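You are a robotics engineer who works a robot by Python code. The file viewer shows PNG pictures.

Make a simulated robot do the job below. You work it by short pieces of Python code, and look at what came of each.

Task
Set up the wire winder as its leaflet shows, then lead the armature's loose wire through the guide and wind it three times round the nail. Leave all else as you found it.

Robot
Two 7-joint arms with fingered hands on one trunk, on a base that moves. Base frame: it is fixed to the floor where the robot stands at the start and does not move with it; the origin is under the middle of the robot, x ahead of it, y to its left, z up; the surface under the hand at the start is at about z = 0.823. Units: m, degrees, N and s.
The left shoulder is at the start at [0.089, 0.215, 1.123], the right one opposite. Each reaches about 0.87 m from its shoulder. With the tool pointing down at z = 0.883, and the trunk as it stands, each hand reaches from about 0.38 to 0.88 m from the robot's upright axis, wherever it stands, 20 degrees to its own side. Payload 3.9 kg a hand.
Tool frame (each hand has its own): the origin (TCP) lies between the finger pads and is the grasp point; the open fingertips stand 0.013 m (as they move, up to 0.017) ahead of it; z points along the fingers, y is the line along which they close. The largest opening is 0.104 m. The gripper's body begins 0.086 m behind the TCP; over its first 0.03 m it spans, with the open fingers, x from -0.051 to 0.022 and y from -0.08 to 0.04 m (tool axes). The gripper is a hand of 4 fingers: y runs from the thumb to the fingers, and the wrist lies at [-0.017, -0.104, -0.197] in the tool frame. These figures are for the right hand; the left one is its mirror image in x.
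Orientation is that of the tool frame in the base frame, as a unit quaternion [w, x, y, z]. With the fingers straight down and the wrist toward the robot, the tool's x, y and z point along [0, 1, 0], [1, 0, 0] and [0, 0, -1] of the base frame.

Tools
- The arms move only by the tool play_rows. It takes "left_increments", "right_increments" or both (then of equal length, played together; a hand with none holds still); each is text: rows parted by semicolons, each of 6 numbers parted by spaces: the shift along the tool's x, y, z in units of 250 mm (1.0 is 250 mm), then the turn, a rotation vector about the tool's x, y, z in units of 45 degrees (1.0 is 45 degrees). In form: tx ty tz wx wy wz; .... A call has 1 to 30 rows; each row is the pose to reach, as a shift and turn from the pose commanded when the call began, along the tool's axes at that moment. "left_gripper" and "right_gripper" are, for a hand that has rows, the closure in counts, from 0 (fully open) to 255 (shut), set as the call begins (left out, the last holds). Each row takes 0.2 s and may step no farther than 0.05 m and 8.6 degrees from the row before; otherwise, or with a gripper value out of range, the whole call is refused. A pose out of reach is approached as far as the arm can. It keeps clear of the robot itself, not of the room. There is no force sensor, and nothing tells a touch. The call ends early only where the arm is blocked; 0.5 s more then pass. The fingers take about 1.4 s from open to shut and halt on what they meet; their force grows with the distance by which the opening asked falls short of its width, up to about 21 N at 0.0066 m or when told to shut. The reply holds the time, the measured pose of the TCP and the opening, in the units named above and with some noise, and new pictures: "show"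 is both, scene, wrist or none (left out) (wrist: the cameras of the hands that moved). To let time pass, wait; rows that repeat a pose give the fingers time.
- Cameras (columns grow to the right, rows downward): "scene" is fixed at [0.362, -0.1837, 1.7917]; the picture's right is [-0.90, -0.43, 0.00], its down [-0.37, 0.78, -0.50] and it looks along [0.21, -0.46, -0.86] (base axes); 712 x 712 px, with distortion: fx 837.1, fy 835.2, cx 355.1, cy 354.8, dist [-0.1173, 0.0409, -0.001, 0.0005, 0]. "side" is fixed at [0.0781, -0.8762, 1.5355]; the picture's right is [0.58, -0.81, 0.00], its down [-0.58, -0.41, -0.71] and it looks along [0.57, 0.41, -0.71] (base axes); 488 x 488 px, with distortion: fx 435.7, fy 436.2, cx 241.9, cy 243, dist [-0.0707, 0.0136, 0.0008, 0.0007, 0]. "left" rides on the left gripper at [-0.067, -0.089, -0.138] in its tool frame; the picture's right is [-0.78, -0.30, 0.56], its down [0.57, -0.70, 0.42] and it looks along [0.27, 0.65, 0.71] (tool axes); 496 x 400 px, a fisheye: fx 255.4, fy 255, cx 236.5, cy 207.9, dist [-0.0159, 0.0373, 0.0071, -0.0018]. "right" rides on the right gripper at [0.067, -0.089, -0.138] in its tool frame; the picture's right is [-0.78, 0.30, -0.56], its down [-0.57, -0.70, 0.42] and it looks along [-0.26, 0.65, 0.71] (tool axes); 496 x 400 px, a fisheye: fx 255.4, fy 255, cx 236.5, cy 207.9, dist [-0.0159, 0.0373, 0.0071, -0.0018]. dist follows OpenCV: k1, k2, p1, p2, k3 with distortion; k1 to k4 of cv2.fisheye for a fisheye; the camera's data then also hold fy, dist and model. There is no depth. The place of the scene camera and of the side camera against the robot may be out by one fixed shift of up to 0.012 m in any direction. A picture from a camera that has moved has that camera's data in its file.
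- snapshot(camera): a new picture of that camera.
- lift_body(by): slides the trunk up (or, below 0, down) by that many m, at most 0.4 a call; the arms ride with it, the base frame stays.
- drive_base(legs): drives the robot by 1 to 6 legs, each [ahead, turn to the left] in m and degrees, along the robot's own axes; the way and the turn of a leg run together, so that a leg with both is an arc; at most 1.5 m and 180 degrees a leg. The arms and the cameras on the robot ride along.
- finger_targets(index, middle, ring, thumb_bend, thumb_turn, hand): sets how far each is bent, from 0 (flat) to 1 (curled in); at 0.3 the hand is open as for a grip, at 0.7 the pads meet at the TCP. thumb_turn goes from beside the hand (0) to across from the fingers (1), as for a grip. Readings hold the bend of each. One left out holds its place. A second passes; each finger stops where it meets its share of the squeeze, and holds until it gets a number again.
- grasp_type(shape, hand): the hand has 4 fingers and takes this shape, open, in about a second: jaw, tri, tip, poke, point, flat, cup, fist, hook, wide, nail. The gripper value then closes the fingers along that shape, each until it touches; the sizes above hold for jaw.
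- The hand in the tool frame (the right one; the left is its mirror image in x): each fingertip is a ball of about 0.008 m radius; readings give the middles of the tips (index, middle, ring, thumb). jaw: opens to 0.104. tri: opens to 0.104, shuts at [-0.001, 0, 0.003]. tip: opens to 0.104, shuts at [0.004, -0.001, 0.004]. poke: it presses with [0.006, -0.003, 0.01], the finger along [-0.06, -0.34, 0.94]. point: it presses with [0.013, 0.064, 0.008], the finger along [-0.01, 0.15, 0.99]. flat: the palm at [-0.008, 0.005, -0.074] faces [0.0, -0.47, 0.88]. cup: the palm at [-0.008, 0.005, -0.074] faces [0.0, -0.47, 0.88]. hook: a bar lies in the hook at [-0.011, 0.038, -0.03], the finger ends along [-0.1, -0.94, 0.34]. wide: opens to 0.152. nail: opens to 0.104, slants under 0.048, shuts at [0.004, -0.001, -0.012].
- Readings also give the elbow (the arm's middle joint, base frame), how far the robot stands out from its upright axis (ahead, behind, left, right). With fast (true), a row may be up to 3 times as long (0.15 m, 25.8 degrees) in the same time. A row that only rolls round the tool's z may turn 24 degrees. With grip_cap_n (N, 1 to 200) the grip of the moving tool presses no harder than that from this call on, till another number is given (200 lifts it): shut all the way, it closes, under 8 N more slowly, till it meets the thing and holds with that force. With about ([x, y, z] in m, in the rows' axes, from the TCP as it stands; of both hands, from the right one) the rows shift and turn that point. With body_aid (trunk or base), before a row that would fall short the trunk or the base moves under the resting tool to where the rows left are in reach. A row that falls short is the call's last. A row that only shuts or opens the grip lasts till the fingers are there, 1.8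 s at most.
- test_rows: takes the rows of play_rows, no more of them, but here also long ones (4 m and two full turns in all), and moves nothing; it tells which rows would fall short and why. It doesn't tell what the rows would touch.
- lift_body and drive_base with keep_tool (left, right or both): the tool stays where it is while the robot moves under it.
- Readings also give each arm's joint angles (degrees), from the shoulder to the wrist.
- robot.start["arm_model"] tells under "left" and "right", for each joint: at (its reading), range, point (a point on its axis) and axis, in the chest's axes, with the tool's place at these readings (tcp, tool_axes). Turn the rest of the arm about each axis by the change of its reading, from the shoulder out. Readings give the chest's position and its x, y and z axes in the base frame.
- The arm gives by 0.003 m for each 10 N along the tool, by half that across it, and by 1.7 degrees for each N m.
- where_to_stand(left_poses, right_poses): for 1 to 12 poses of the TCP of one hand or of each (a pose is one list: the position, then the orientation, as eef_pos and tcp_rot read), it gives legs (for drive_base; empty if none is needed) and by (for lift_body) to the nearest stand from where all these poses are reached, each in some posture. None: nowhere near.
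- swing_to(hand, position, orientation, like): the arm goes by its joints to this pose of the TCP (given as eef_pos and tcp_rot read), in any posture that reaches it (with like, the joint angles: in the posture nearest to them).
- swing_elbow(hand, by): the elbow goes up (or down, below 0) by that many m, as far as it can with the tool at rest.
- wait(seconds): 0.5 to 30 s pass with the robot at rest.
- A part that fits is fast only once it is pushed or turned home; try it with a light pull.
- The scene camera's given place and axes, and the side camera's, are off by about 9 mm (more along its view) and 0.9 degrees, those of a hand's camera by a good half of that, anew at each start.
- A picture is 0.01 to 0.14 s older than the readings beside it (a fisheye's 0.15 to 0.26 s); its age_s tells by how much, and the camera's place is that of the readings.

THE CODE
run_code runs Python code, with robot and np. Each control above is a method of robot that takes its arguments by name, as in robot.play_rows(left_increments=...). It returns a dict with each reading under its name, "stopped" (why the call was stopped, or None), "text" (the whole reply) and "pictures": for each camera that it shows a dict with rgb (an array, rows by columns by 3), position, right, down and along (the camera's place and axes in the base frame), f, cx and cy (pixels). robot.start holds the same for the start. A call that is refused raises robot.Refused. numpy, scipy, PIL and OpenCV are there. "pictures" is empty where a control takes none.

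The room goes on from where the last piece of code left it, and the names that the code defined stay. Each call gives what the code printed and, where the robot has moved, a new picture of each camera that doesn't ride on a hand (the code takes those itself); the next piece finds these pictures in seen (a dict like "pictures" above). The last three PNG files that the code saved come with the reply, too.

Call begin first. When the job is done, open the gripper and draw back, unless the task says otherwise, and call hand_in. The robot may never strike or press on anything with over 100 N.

Request:
begin()

```text
The code runs in /workdir/runs/start0.
t: 0.0
left_eef_pos: [0.6049, -0.0445, 1.133]
left_tcp_rot: [0.0, 0.707, 0.707, 0.0]
left_grip_width: 0.1037
left_shape: jaw
left_bend: [0.3, 0.3, 0.3, 0.3, 0.98]
left_fingertips: [[-0.0122, 0.0596, 0.0037], [0.0103, 0.0592, 0.0045], [0.0347, 0.0605, 0.0001], [-0.0001, -0.0603, 0.0011]]
left_joint angles: [109.0, 40.0, -68.8, 70.9, -101.4, 86.8, -125.6]
left_elbow: [0.345, 0.2715, 1.2443]
right_eef_pos: [0.3696, -0.4819, 1.0671]
right_tcp_rot: [0.0, 0.707, 0.707, 0.0]
right_grip_width: 0.1034
right_shape: jaw
right_bend: [0.3, 0.3, 0.3, 0.3, 0.98]
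right_fingertips: [[0.0121, 0.059, 0.0035], [-0.0103, 0.0601, 0.0039], [-0.0349, 0.058, -0.0003], [-0.0001, -0.0607, 0.0007]]
right_joint angles: [-20.9, 66.7, 62.1, 129.4, 86.5, -98.8, 15.0]
right_elbow: [0.0155, -0.4963, 1.0136]
trunk travel left (down, up): [-0.55, 0.39]
robot x, y, heading: [-0.0024, -0.0019, -0.1]
stands out: [0.682, 0.235, 0.337, 0.559]
chest position: [-0.0012, -0.0012, 1.0963]
chest axes: [[1.0, 0.0, -0.0001], [0.0, 1.0, 0.0002], [0.0001, -0.0002, 1.0]]
at 0 s; pictures: scene, side
```

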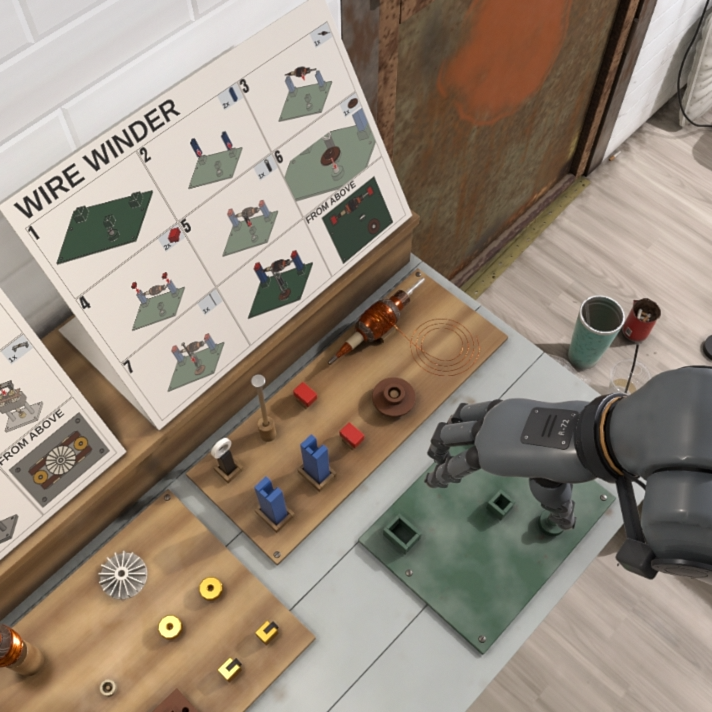

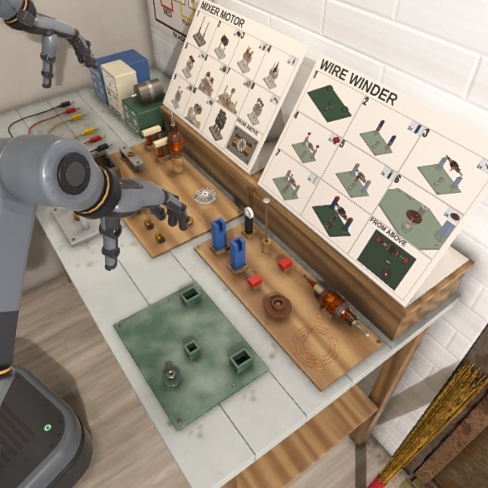

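```python
import cv2, time
from PIL import Image
print(robot.start.keys())
print(robot.start['arm_model'])
P=robot.start['pictures']
for k,v in P.items():
    print(k,{a:b for a,b in v.items() if a!='rgb'})
def crop(p,box,s,name):
    im=Image.fromarray(p['rgb'] if isinstance(p,dict) else p).crop(box)
    im=im.resize((int(im.width*s),int(im.height*s)),Image.LANCZOS); im.save(name)
crop(P['scene'],(0,0,420,430),3,'a.png')
crop(P['scene'],(170,250,640,670),3,'b.png')
crop(P['side'],(100,40,488,440),3,'c.png')
```

```text
dict_keys(['stopped', 'text', 't', 'left_eef_pos', 'left_tcp_rot', 'left_grip_width', 'left_shape', 'left_bend', 'left_fingertips', 'left_joint angles', 'left_elbow', 'right_eef_pos', 'right_tcp_rot', 'right_grip_width', 'right_shape', 'right_bend', 'right_fingertips', 'right_joint angles', 'right_elbow', 'trunk travel left (down, up)', 'robot x, y, heading', 'stands out', 'chest position', 'chest axes', 'pictures', 'arm_model'])
{'left': {'at': [109.0, 40.02, -68.84, 70.86, -101.36, 86.83, -125.64], 'range': [[-66.0, 170.0], [-23.0, 147.0], [-147.0, 147.0], [2.0, 144.0], [-164.0, 164.0], [-115.0, 115.0], [-172.0, 172.0]], 'point': [[0.0698, 0.1537, 0.0001], [0.0893, 0.2152, 0.0261], [0.1648, 0.2397, 0.0609], [0.3479, 0.2683, 0.1476], [0.4246, 0.197, 0.1905], [0.5, -0.0269, 0.2314], [0.5331, -0.0269, 0.1875]], 'axis': [[0.0, -0.9554, -0.2954], [-0.3257, -0.2793, 0.9033], [-0.8714, -0.2821, -0.4014], [0.4362, -0.071, -0.8971], [-0.4979, 0.8113, -0.3063], [0.6489, 0.5829, 0.4891], [-0.6019, 0.0001, 0.7986]], 'slides': [False, False, False, False, False, False, False], 'tcp': [0.6045, -0.0437, 0.0349], 'tool_axes': [[-0.0001, 1.0, -0.0002], [1.0, 0.0001, 0.0001], [0.0001, -0.0002, -1.0]]}, 'right': {'at': [-20.89, 66.71, 62.06, 129.35, 86.46, -98.77, 15.02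], 'range': [[-66.0, 170.0], [-23.0, 147.0], [-147.0, 147.0], [2.0, 144.0], [-164.0, 164.0], [-115.0, 115.0], [-172.0, 172.0]], 'point': [[0.0698, -0.1534, 0.0001], [0.0625, -0.2225, 0.0014], [0.0424, -0.3011, -0.0293], [0.0158, -0.4967, -0.0829], [0.0964, -0.4974, -0.0036], [0.2645, -0.4975, 0.1673], [0.2976, -0.4975, 0.1234]], 'axis': [[0.0, -0.9553, 0.2957], [-0.9343, 0.1054, 0.3406], [-0.2315, -0.906, -0.3545], [-0.6983, -0.099, 0.7089], [0.6705, 0.2562, 0.6962], [0.2069, -0.9658, 0.1561], [0.602, -0.0001, -0.7985]], 'slides': [False, False, False, False, False, False, False], 'tcp': [0.369, -0.4807, -0.0292], 'tool_axes': [[0.0, 1.0, -0.0002], [1.0, 0.0, 0.0002], [0.0002, -0.0002, -1.0]]}}
scene {'position': array([ 0.362 , -0.1837,  1.7917]), 'right': array([-0.9048, -0.4258,  0.    ]), 'down': array([-0.3677,  0.7813, -0.5043]), 'along': array([ 0.2148, -0.4563, -0.8635]), 'f': 837.1, 'cx': 355.1, 'cy': 354.8, 'fy': 835.2, 'dist': array([-0.1173,  0.0409, -0.001 ,  0.0005,  0.    ]), 'model': 'radial', 'age_s': 0.081}
right {'position': array([ 0.2811, -0.4144,  1.2062]), 'right': array([ 0.2969, -0.7758,  0.5567]), 'down': array([-0.7004, -0.5732, -0.4254]), 'along': array([ 0.6491, -0.2637, -0.7135]), 'f': 255.4, 'cx': 236.5, 'cy': 207.9, 'fy': 255.0, 'dist': array([-0.0159,  0.0373,  0.0071, -0.0018]), 'model': 'fisheye', 'age_s': 0.246}
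left {'position': array([ 0.5165, -0.1115,  1.2701]), 'right': array([-0.2948, -0.7749, -0.5591]), 'down': array([-0.7008,  0.5731, -0.4247]), 'along': array([ 0.6495,  0.2667, -0.7121]), 'f': 255.4, 'cx': 236.5, 'cy': 207.9, 'fy': 255.0, 'dist': array([-0.0159,  0.0373,  0.0071, -0.0018]), 'model': 'fisheye', 'age_s': 0.18}
side {'position': array([ 0.0781, -0.8762,  1.5355]), 'right': array([ 0.5827, -0.8127,  0.    ]), 'down': array([-0.5752, -0.4123, -0.7065]), 'along': array([ 0.5742,  0.4116, -0.7077]), 'f': 435.7, 'cx': 241.9, 'cy': 243.0, 'fy': 436.2, 'dist': array([-0.0707,  0.0136,  0.0008,  0.0007,  0.    ]), 'model': 'radial', 'age_s': 0.099}
at 0 s; pictures: a.png, b.png, c.png
```

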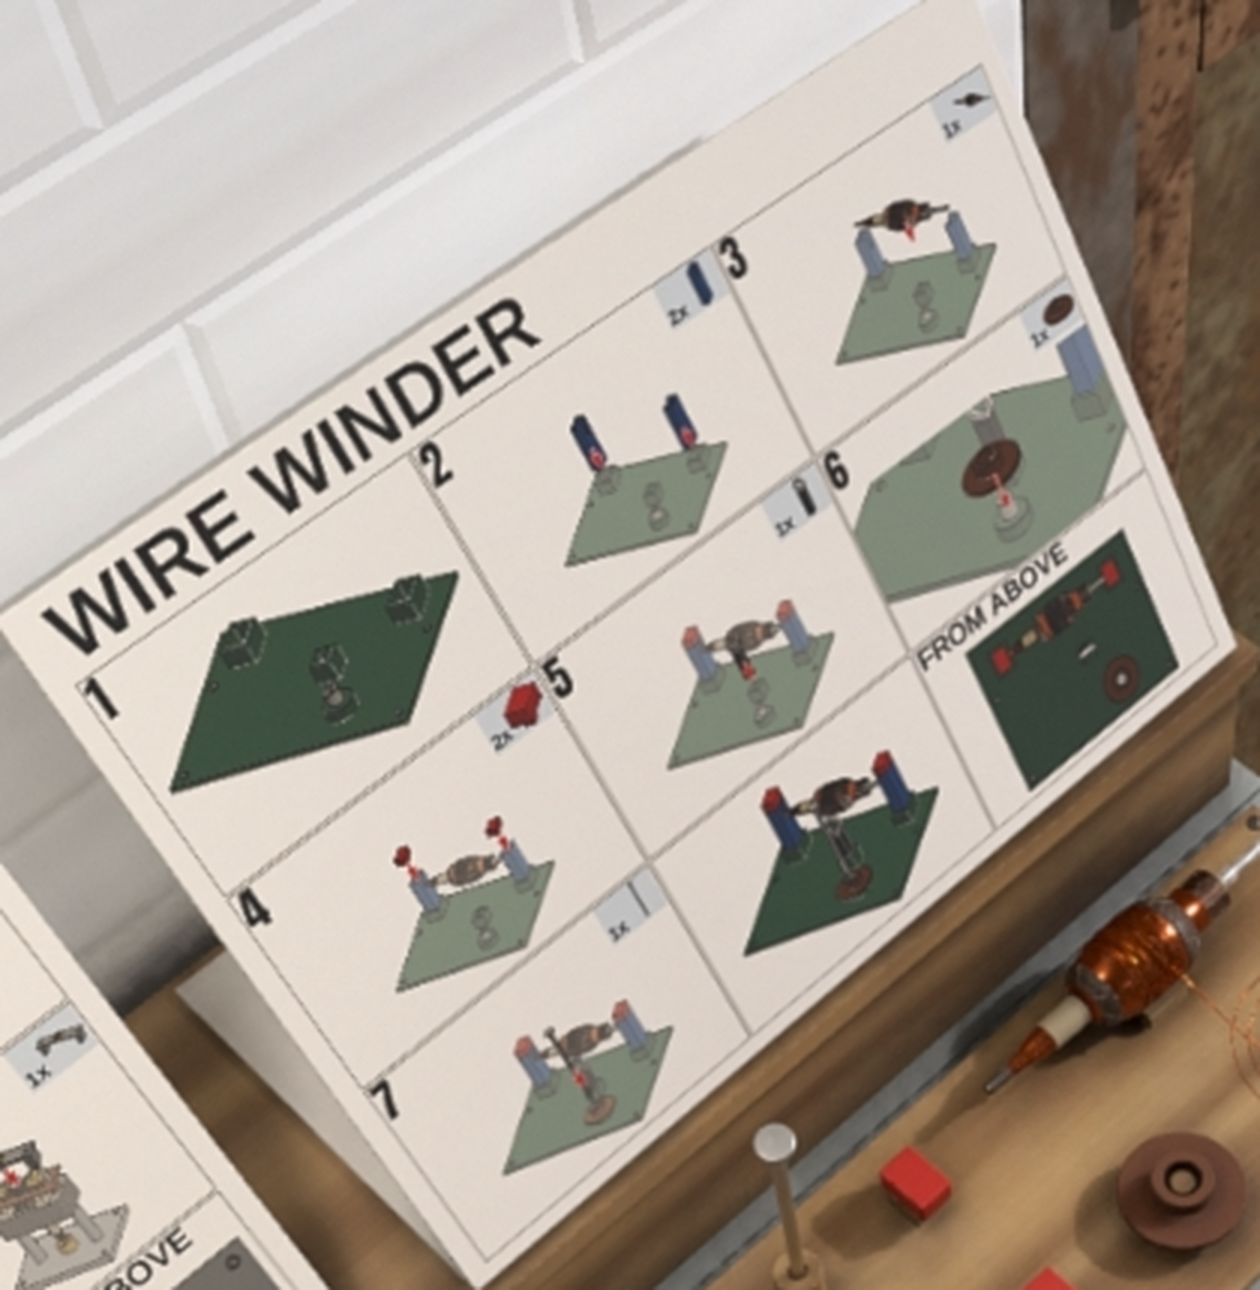

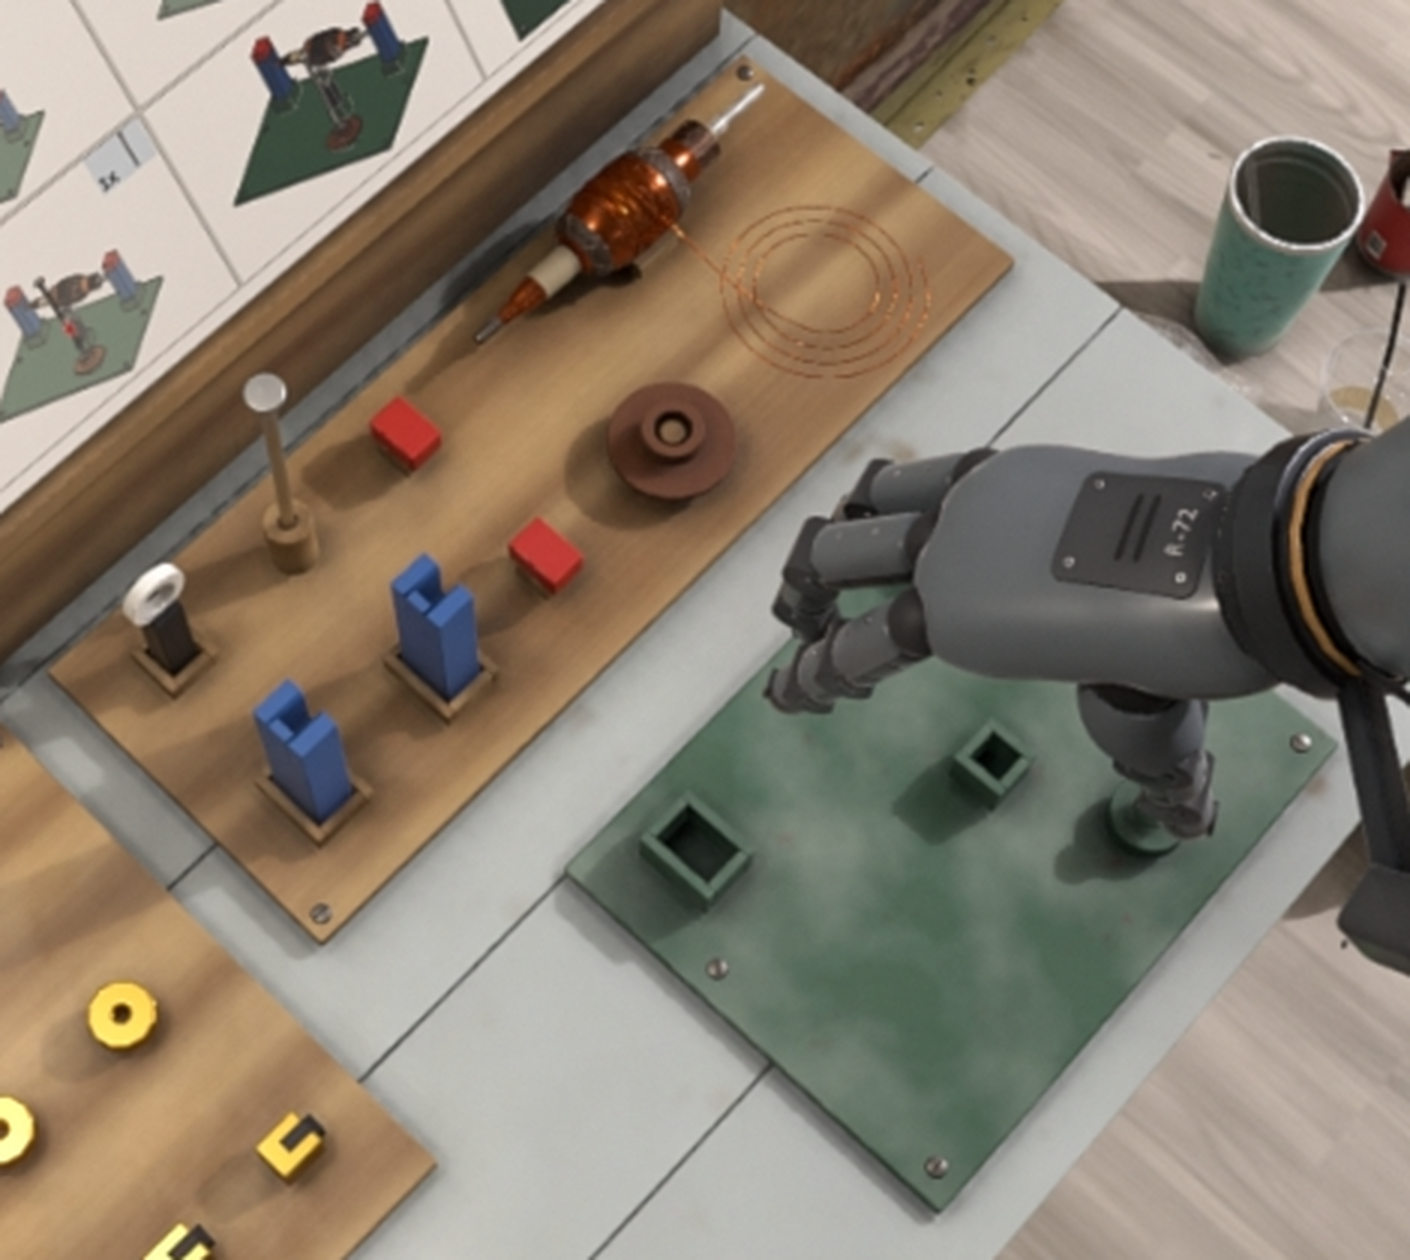

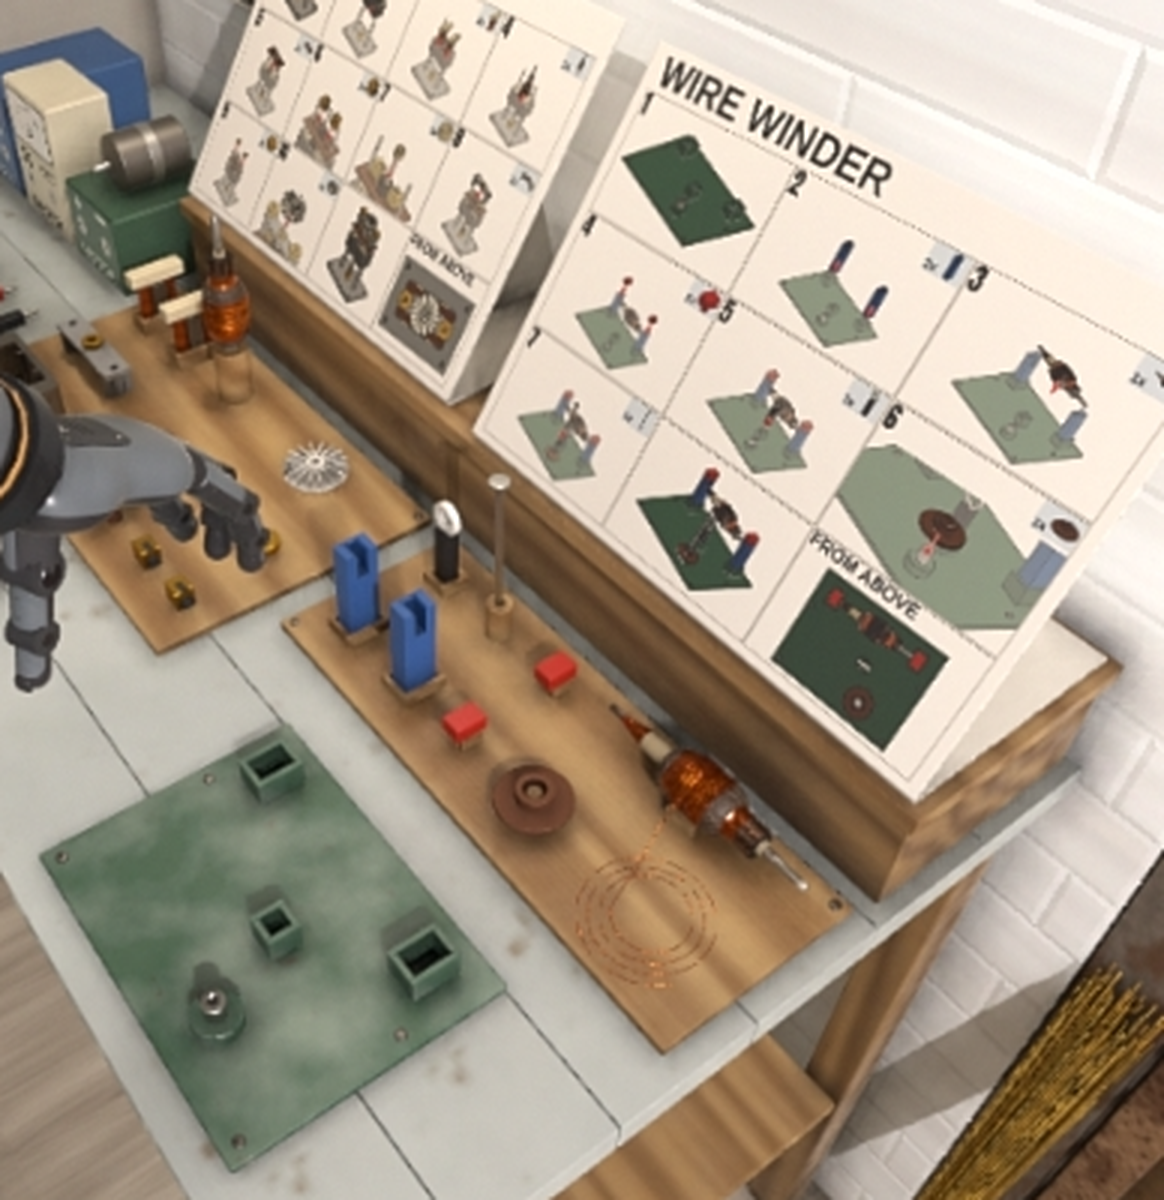

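```python
from scipy.spatial.transform import Rotation as Rot
np.set_printoptions(precision=4,suppress=True,linewidth=150)
def Kof(p): return np.array([[p['f'],0,p['cx']],[0,p['fy'],p['cy']],[0,0,1.]])
def Rof(p):
    M=np.array([p['right'],p['down'],p['along']]).T
    u,s,vt=np.linalg.svd(M); return u@vt
def ray(p,uv):
    uv=np.array(uv,float).reshape(-1,1,2)
    if p['model']=='fisheye':
        q=(uv.reshape(-1,2)-[p['cx'],p['cy']])/[p['f'],p['fy']]
        td=np.linalg.norm(q,axis=1); k=p['dist']; th=td.copy()
        for _ in range(30):
            f=th*(1+k[0]*th**2+k[1]*th**4+k[2]*th**6+k[3]*th**8)-td
            df=1+3*k[0]*th**2+5*k[1]*th**4+7*k[2]*th**6+9*k[3]*th**8
            th-=f/df
        d=np.c_[q/np.maximum(td,1e-9)[:,None]*np.sin(th)[:,None],np.cos(th)]
    else:
        n=cv2.undistortPoints(uv,Kof(p),np.array(p['dist'])).reshape(-1,2)
        d=np.c_[n,np.ones(len(n))]
    d=d@Rof(p).T; d/=np.linalg.norm(d,axis=1)[:,None]
    return d[0] if len(d)==1 else d
def proj(p,X):
    X=np.array(X,float).reshape(-1,3); c=(X-p['position'])@Rof(p)
    if p['model']=='fisheye':
        r=np.linalg.norm(c[:,:2],axis=1); th=np.arctan2(r,c[:,2]); k=p['dist']
        td=th*(1+k[0]*th**2+k[1]*th**4+k[2]*th**6+k[3]*th**8)
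        q=c[:,:2]/np.maximum(r,1e-12)[:,None]*td[:,None]
    else:
        x=c[:,0]/c[:,2];y=c[:,1]/c[:,2];k1,k2,p1,p2,k3=p['dist'];r2=x*x+y*y
        g=1+k1*r2+k2*r2**2+k3*r2**3
        q=np.c_[x*g+2*p1*x*y+p2*(r2+2*x*x),y*g+p1*(r2+2*y*y)+2*p2*x*y]
    o=q*[p['f'],p['fy']]+[p['cx'],p['cy']]
    return o[0] if len(o)==1 else o
def onz(p,uv,z):
    d=ray(p,uv); 
    if d.ndim==1: return p['position']+d*(z-p['position'][2])/d[2]
    return p['position']+d*((z-p['position'][2])/d[:,2])[:,None]
def tri(*obs):
    A=np.zeros((3,3));b=np.zeros(3);L=[]
    for p,uv in obs:
        d=ray(p,uv);M=np.eye(3)-np.outer(d,d);A+=M;b+=M@p['position'];L.append((M,p['position']))
    X=np.linalg.solve(A,b)
    return X,np.array([np.linalg.norm(M@(X-o)) for M,o in L])
sc=P['scene'];sd=P['side']
def S(x,y): return (170+x/3-.33,250+y/3-.33)
def D(x,y): return (100+x/3-.33,40+y/3-.33)
for n,a,b in [('nail',S(265,393),D(499,482)),('cap1',S(405,432),D(556,668)),('cap2',S(546,553),D(464,718)),('disc',S(673,428),D(533,790)),('sockL',S(695,845),D(271,763)),('sockG',S(992,757),D(275,918)),('screw',S(936,1166),D(62,857)),('screw2',S(1301,742),D(238,1142)),('screw3',S(716,968),D(208,779)),('bscrew',S(320,914),D(294,622)),('bscrew2',S(744,71),D(835,903)),('ring',S(154,593),D(447,518)),('armtip',S(762,88),D(803,885)),('armtip2',S(479,340),D(614,708)),('post1',S(295,715),D(356,548)),('post2',S(432,587),D(413,603))]:
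    print(n,*tri((sc,a),(sd,b)))
Image.fromarray(np.hstack([P['left']['rgb'],P['right']['rgb']])).resize((1984,800),Image.LANCZOS).save('a.png')
src=np.float32([[0,203],[325,-12],[411,217],[160,430]])
H=cv2.getPerspectiveTransform(src,np.float32([[0,0],[1600,0],[1600,1250],[0,1250]]))
Image.fromarray(cv2.warpPerspective(sc['rgb'],H,(1600,1250),flags=cv2.INTER_CUBIC)).save('b.png')
```

```text
nail [ 0.6416 -0.5307  0.9933] [0.0006 0.0006]
cap1 [ 0.6246 -0.594   0.8691] [0.0003 0.0003]
cap2 [ 0.5483 -0.5685  0.8711] [0.001 0.001]
disc [ 0.5233 -0.6395  0.8753] [0.0003 0.0003]
sockL [ 0.4467 -0.4847  0.8646] [0.0026 0.0026]
sockG [ 0.3565 -0.5642  0.8705] [0.0032 0.0032]
screw [ 0.3197 -0.4151  0.847 ] [0.0047 0.0047]
screw2 [ 0.2465 -0.6285  0.8544] [0.0039 0.0039]
screw3 [ 0.4216 -0.449   0.8468] [0.0029 0.0029]
bscrew [ 0.5672 -0.403   0.8472] [0.0021 0.0021]
bscrew2 [ 0.5699 -0.8285  0.8592] [0.002 0.002]
ring [ 0.6676 -0.4713  0.9131] [0.0004 0.0004]
armtip [ 0.5547 -0.8092  0.8803] [0.0015 0.0015]
armtip2 [ 0.6154 -0.6455  0.8708] [0.0001 0.0001]
post1 [ 0.5922 -0.4467  0.9263] [0.0008 0.0008]
post2 [ 0.5687 -0.5128  0.93  ] [0.0006 0.0006]
at 0 s; pictures: a.png, b.png
```

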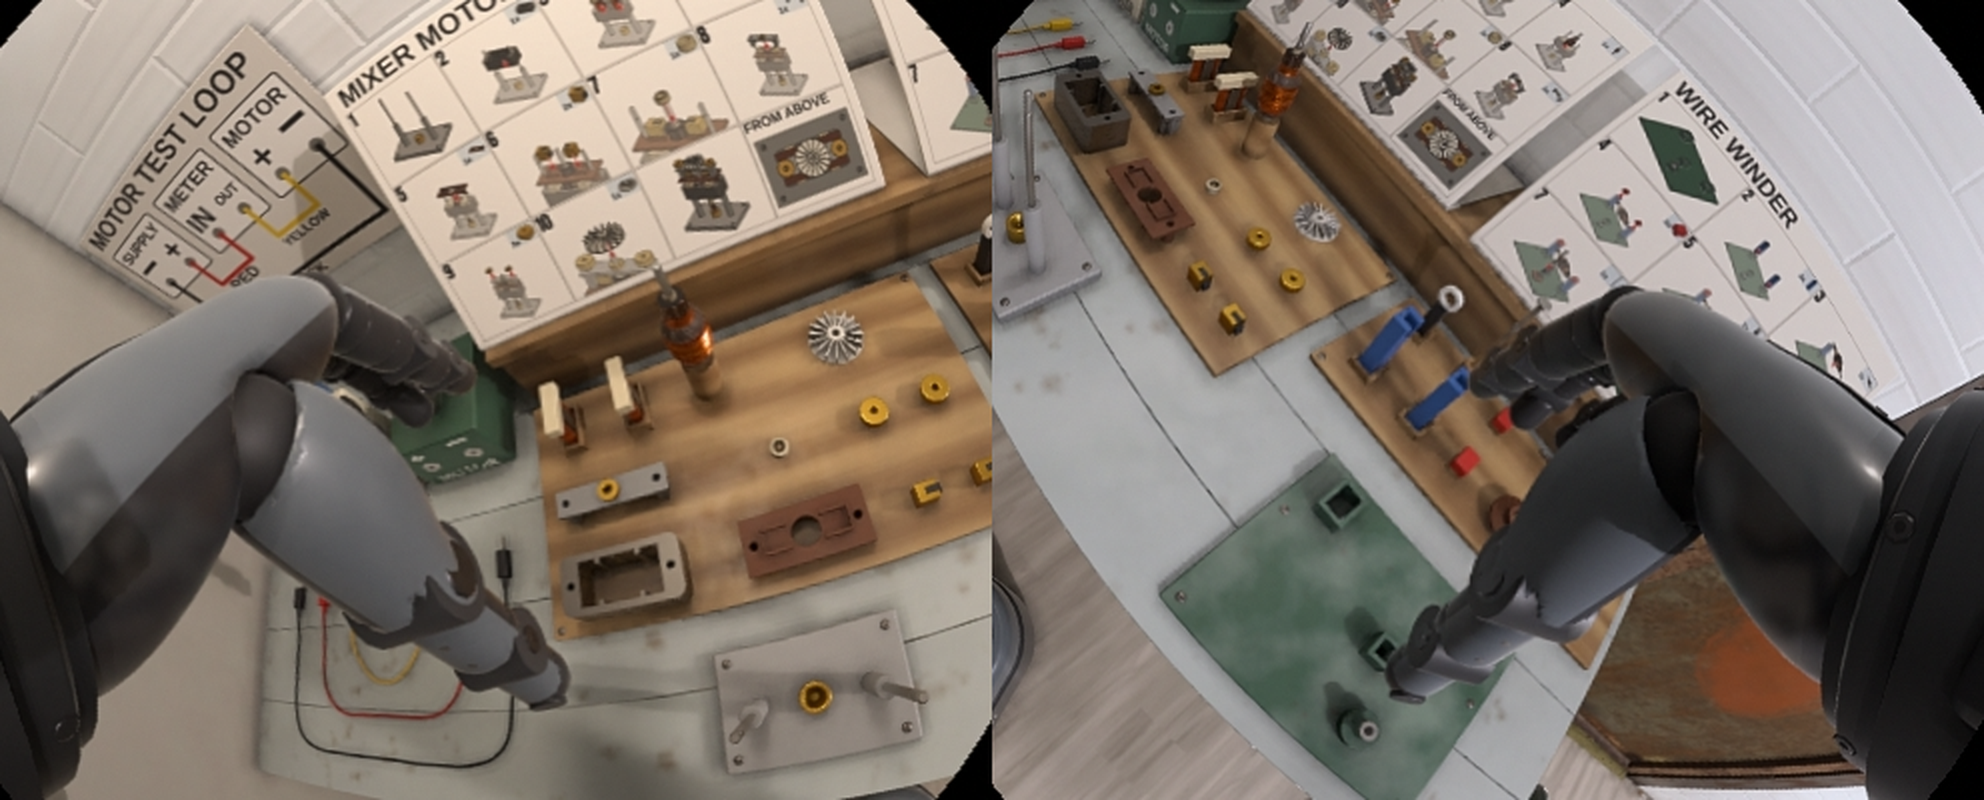

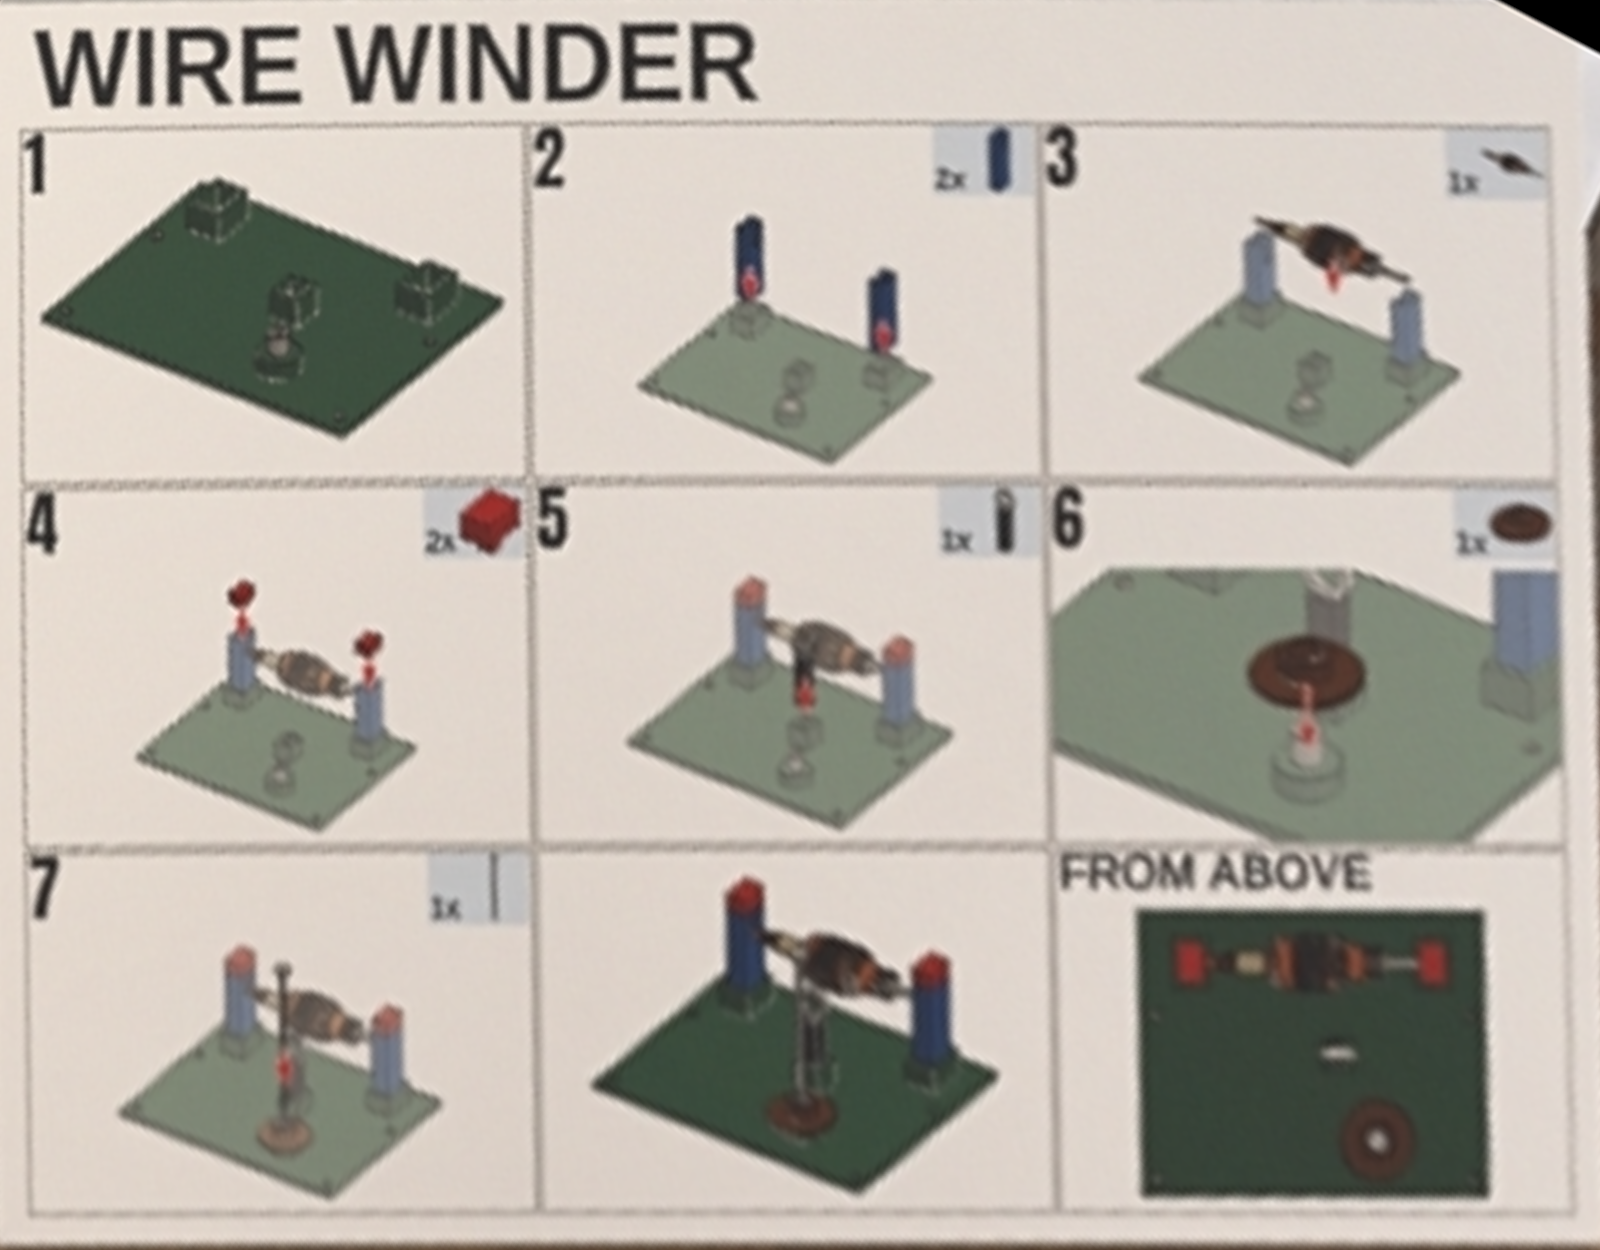

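```python
r=robot.snapshot(camera='right'); print(r.keys()); print(r['text'])
L=[];I=[]
for i in range(10):
    r=robot.snapshot(camera='right'); p=r['pictures']['right']
    L.append(np.r_[p['position'],p['along']]); I.append(p['rgb'].astype(float))
    print(r.get('t'),r.get('right_eef_pos'),r.get('right_tcp_rot'),p['position'],p['along'],p['age_s'])
print(np.std(L,0),np.std(I,0).mean())
for uv in [(580,360),(635,335),(622,385),(705,345)]: print(onz(sc,uv,0))
print(onz(sd,(47,427),0.25))
```

```text
dict_keys(['stopped', 'text', 'taken', 'pictures'])
taken
None None None [ 0.2811 -0.4144  1.2062] [ 0.6491 -0.2637 -0.7135] 0.246
None None None [ 0.2811 -0.4144  1.2062] [ 0.6491 -0.2637 -0.7135] 0.246
None None None [ 0.2811 -0.4144  1.2062] [ 0.6491 -0.2637 -0.7135] 0.246
None None None [ 0.2811 -0.4144  1.2062] [ 0.6491 -0.2637 -0.7135] 0.246
None None None [ 0.2811 -0.4144  1.2062] [ 0.6491 -0.2637 -0.7135] 0.246
None None None [ 0.2811 -0.4144  1.2062] [ 0.6491 -0.2637 -0.7135] 0.246
None None None [ 0.2811 -0.4144  1.2062] [ 0.6491 -0.2637 -0.7135] 0.246
None None None [ 0.2811 -0.4144  1.2062] [ 0.6491 -0.2637 -0.7135] 0.246
None None None [ 0.2811 -0.4144  1.2062] [ 0.6491 -0.2637 -0.7135] 0.246
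None None None [ 0.2811 -0.4144  1.2062] [ 0.6491 -0.2637 -0.7135] 0.246
[0. 0. 0. 0. 0. 0.] 5.093123058342278
[ 0.2946 -1.3551  0.    ]
[ 0.1878 -1.4865  0.    ]
[ 0.178  -1.3314  0.    ]
[ 0.014  -1.5355  0.    ]
[ 0.1511 -0.1067  0.25  ]
at 0 s; pictures: none, as the robot has not moved
```

```python
L=[]
for i in range(8):
    r=robot.wait(seconds=0.5); p=robot.snapshot(camera='right')['pictures']['right']
    print(r['t'],r['right_eef_pos'],r['right_tcp_rot'],r['right_joint angles'],p['position'],p['along'],r['robot x, y, heading'],r['chest position'])
print(r['text'])
def snap(cam,n=4):
    ps=[robot.snapshot(camera=cam)['pictures'][cam] for _ in range(n)]
    p=dict(ps[-1]); p['rgb']=np.clip(np.mean([q['rgb'] for q in ps],0)+.5,0,255).astype(np.uint8); return p
t0=time.time(); sc0=snap('scene',8); sd0=snap('side',8); print(time.time()-t0)
crop(sc0,(320,260,520,430),7,'a.png')
crop(sc0,(190,360,380,540),7,'b.png')
crop(sd0,(195,185,390,400),6,'c.png')
```

```text
0.5 [0.3696, -0.4819, 1.0672] [0.0, 0.707, 0.707, 0.0] [-20.9, 66.7, 62.1, 129.4, 86.5, -98.8, 15.0] [ 0.2811 -0.4144  1.2062] [ 0.6491 -0.2639 -0.7135] [-0.0024, -0.0019, -0.1] [-0.0012, -0.0012, 1.0963]
1.0 [0.3696, -0.4819, 1.0672] [0.0, 0.707, 0.707, 0.0] [-20.9, 66.7, 62.1, 129.4, 86.5, -98.8, 15.0] [ 0.2811 -0.4144  1.2063] [ 0.6491 -0.2638 -0.7135] [-0.0024, -0.0019, -0.1] [-0.0013, -0.0012, 1.0963]
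1.5 [0.3696, -0.4819, 1.0672] [0.0, 0.707, 0.707, 0.0] [-20.9, 66.7, 62.1, 129.4, 86.5, -98.8, 15.0] [ 0.2811 -0.4144  1.2062] [ 0.6491 -0.2637 -0.7135] [-0.0024, -0.0019, -0.1] [-0.0013, -0.0012, 1.0963]
2.0 [0.3696, -0.4819, 1.0672] [0.0, 0.707, 0.707, 0.0] [-20.9, 66.7, 62.1, 129.4, 86.5, -98.8, 15.0] [ 0.2811 -0.4144  1.2062] [ 0.6491 -0.2637 -0.7135] [-0.0024, -0.0019, -0.1] [-0.0013, -0.0012, 1.0963]
2.5 [0.3696, -0.4819, 1.0672] [0.0, 0.707, 0.707, 0.0] [-20.9, 66.7, 62.1, 129.4, 86.5, -98.8, 15.0] [ 0.2811 -0.4144  1.2062] [ 0.6491 -0.2638 -0.7135] [-0.0024, -0.0019, -0.1] [-0.0013, -0.0012, 1.0963]
3.1 [0.3696, -0.4819, 1.0672] [0.0, 0.707, 0.707, 0.0] [-20.9, 66.7, 62.1, 129.4, 86.5, -98.8, 15.0] [ 0.2811 -0.4144  1.2062] [ 0.6492 -0.2637 -0.7135] [-0.0024, -0.0019, -0.1] [-0.0013, -0.0012, 1.0963]
3.6 [0.3696, -0.4819, 1.0672] [0.0, 0.707, 0.707, 0.0] [-20.9, 66.7, 62.1, 129.4, 86.5, -98.8, 15.0] [ 0.2811 -0.4144  1.2062] [ 0.6491 -0.2637 -0.7135] [-0.0024, -0.0019, -0.1] [-0.0013, -0.0012, 1.0963]
4.1 [0.3696, -0.4819, 1.0672] [0.0, 0.707, 0.707, 0.0] [-20.9, 66.7, 62.1, 129.4, 86.5, -98.8, 15.0] [ 0.2811 -0.4144  1.2062] [ 0.6491 -0.2638 -0.7135] [-0.0024, -0.0019, -0.1] [-0.0013, -0.0012, 1.0963]
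t: 4.1
left_eef_pos: [0.6049, -0.0445, 1.133]
left_tcp_rot: [0.0, 0.707, 0.707, 0.0]
left_grip_width: 0.1037
left_shape: jaw
left_bend: [0.3, 0.3, 0.3, 0.3, 0.98]
left_fingertips: [[-0.0122, 0.0596, 0.0037], [0.0103, 0.0592, 0.0045], [0.0347, 0.0605, 0.0001], [-0.0001, -0.0603, 0.0011]]
left_joint angles: [109.0, 40.0, -68.8, 70.9, -101.4, 86.8, -125.6]
left_elbow: [0.345, 0.2715, 1.2443]
right_eef_pos: [0.3696, -0.4819, 1.0672]
right_tcp_rot: [0.0, 0.707, 0.707, 0.0]
right_grip_width: 0.1034
right_shape: jaw
right_bend: [0.3, 0.3, 0.3, 0.3, 0.98]
right_fingertips: [[0.0121, 0.059, 0.0035], [-0.0103, 0.0601, 0.0039], [-0.0349, 0.058, -0.0003], [-0.0001, -0.0607, 0.0007]]
right_joint angles: [-20.9, 66.7, 62.1, 129.4, 86.5, -98.8, 15.0]
right_elbow: [0.0155, -0.4963, 1.0136]
trunk travel left (down, up): [-0.55, 0.39]
robot x, y, heading: [-0.0024, -0.0019, -0.1]
stands out: [0.682, 0.235, 0.337, 0.56]
chest position: [-0.0013, -0.0012, 1.0963]
chest axes: [[1.0, 0.0, -0.0001], [0.0, 1.0, 0.0002], [0.0001, -0.0002, 1.0]]
24.37887668609619
at 4 s; pictures: scene, side, a.png, b.png, c.png
```

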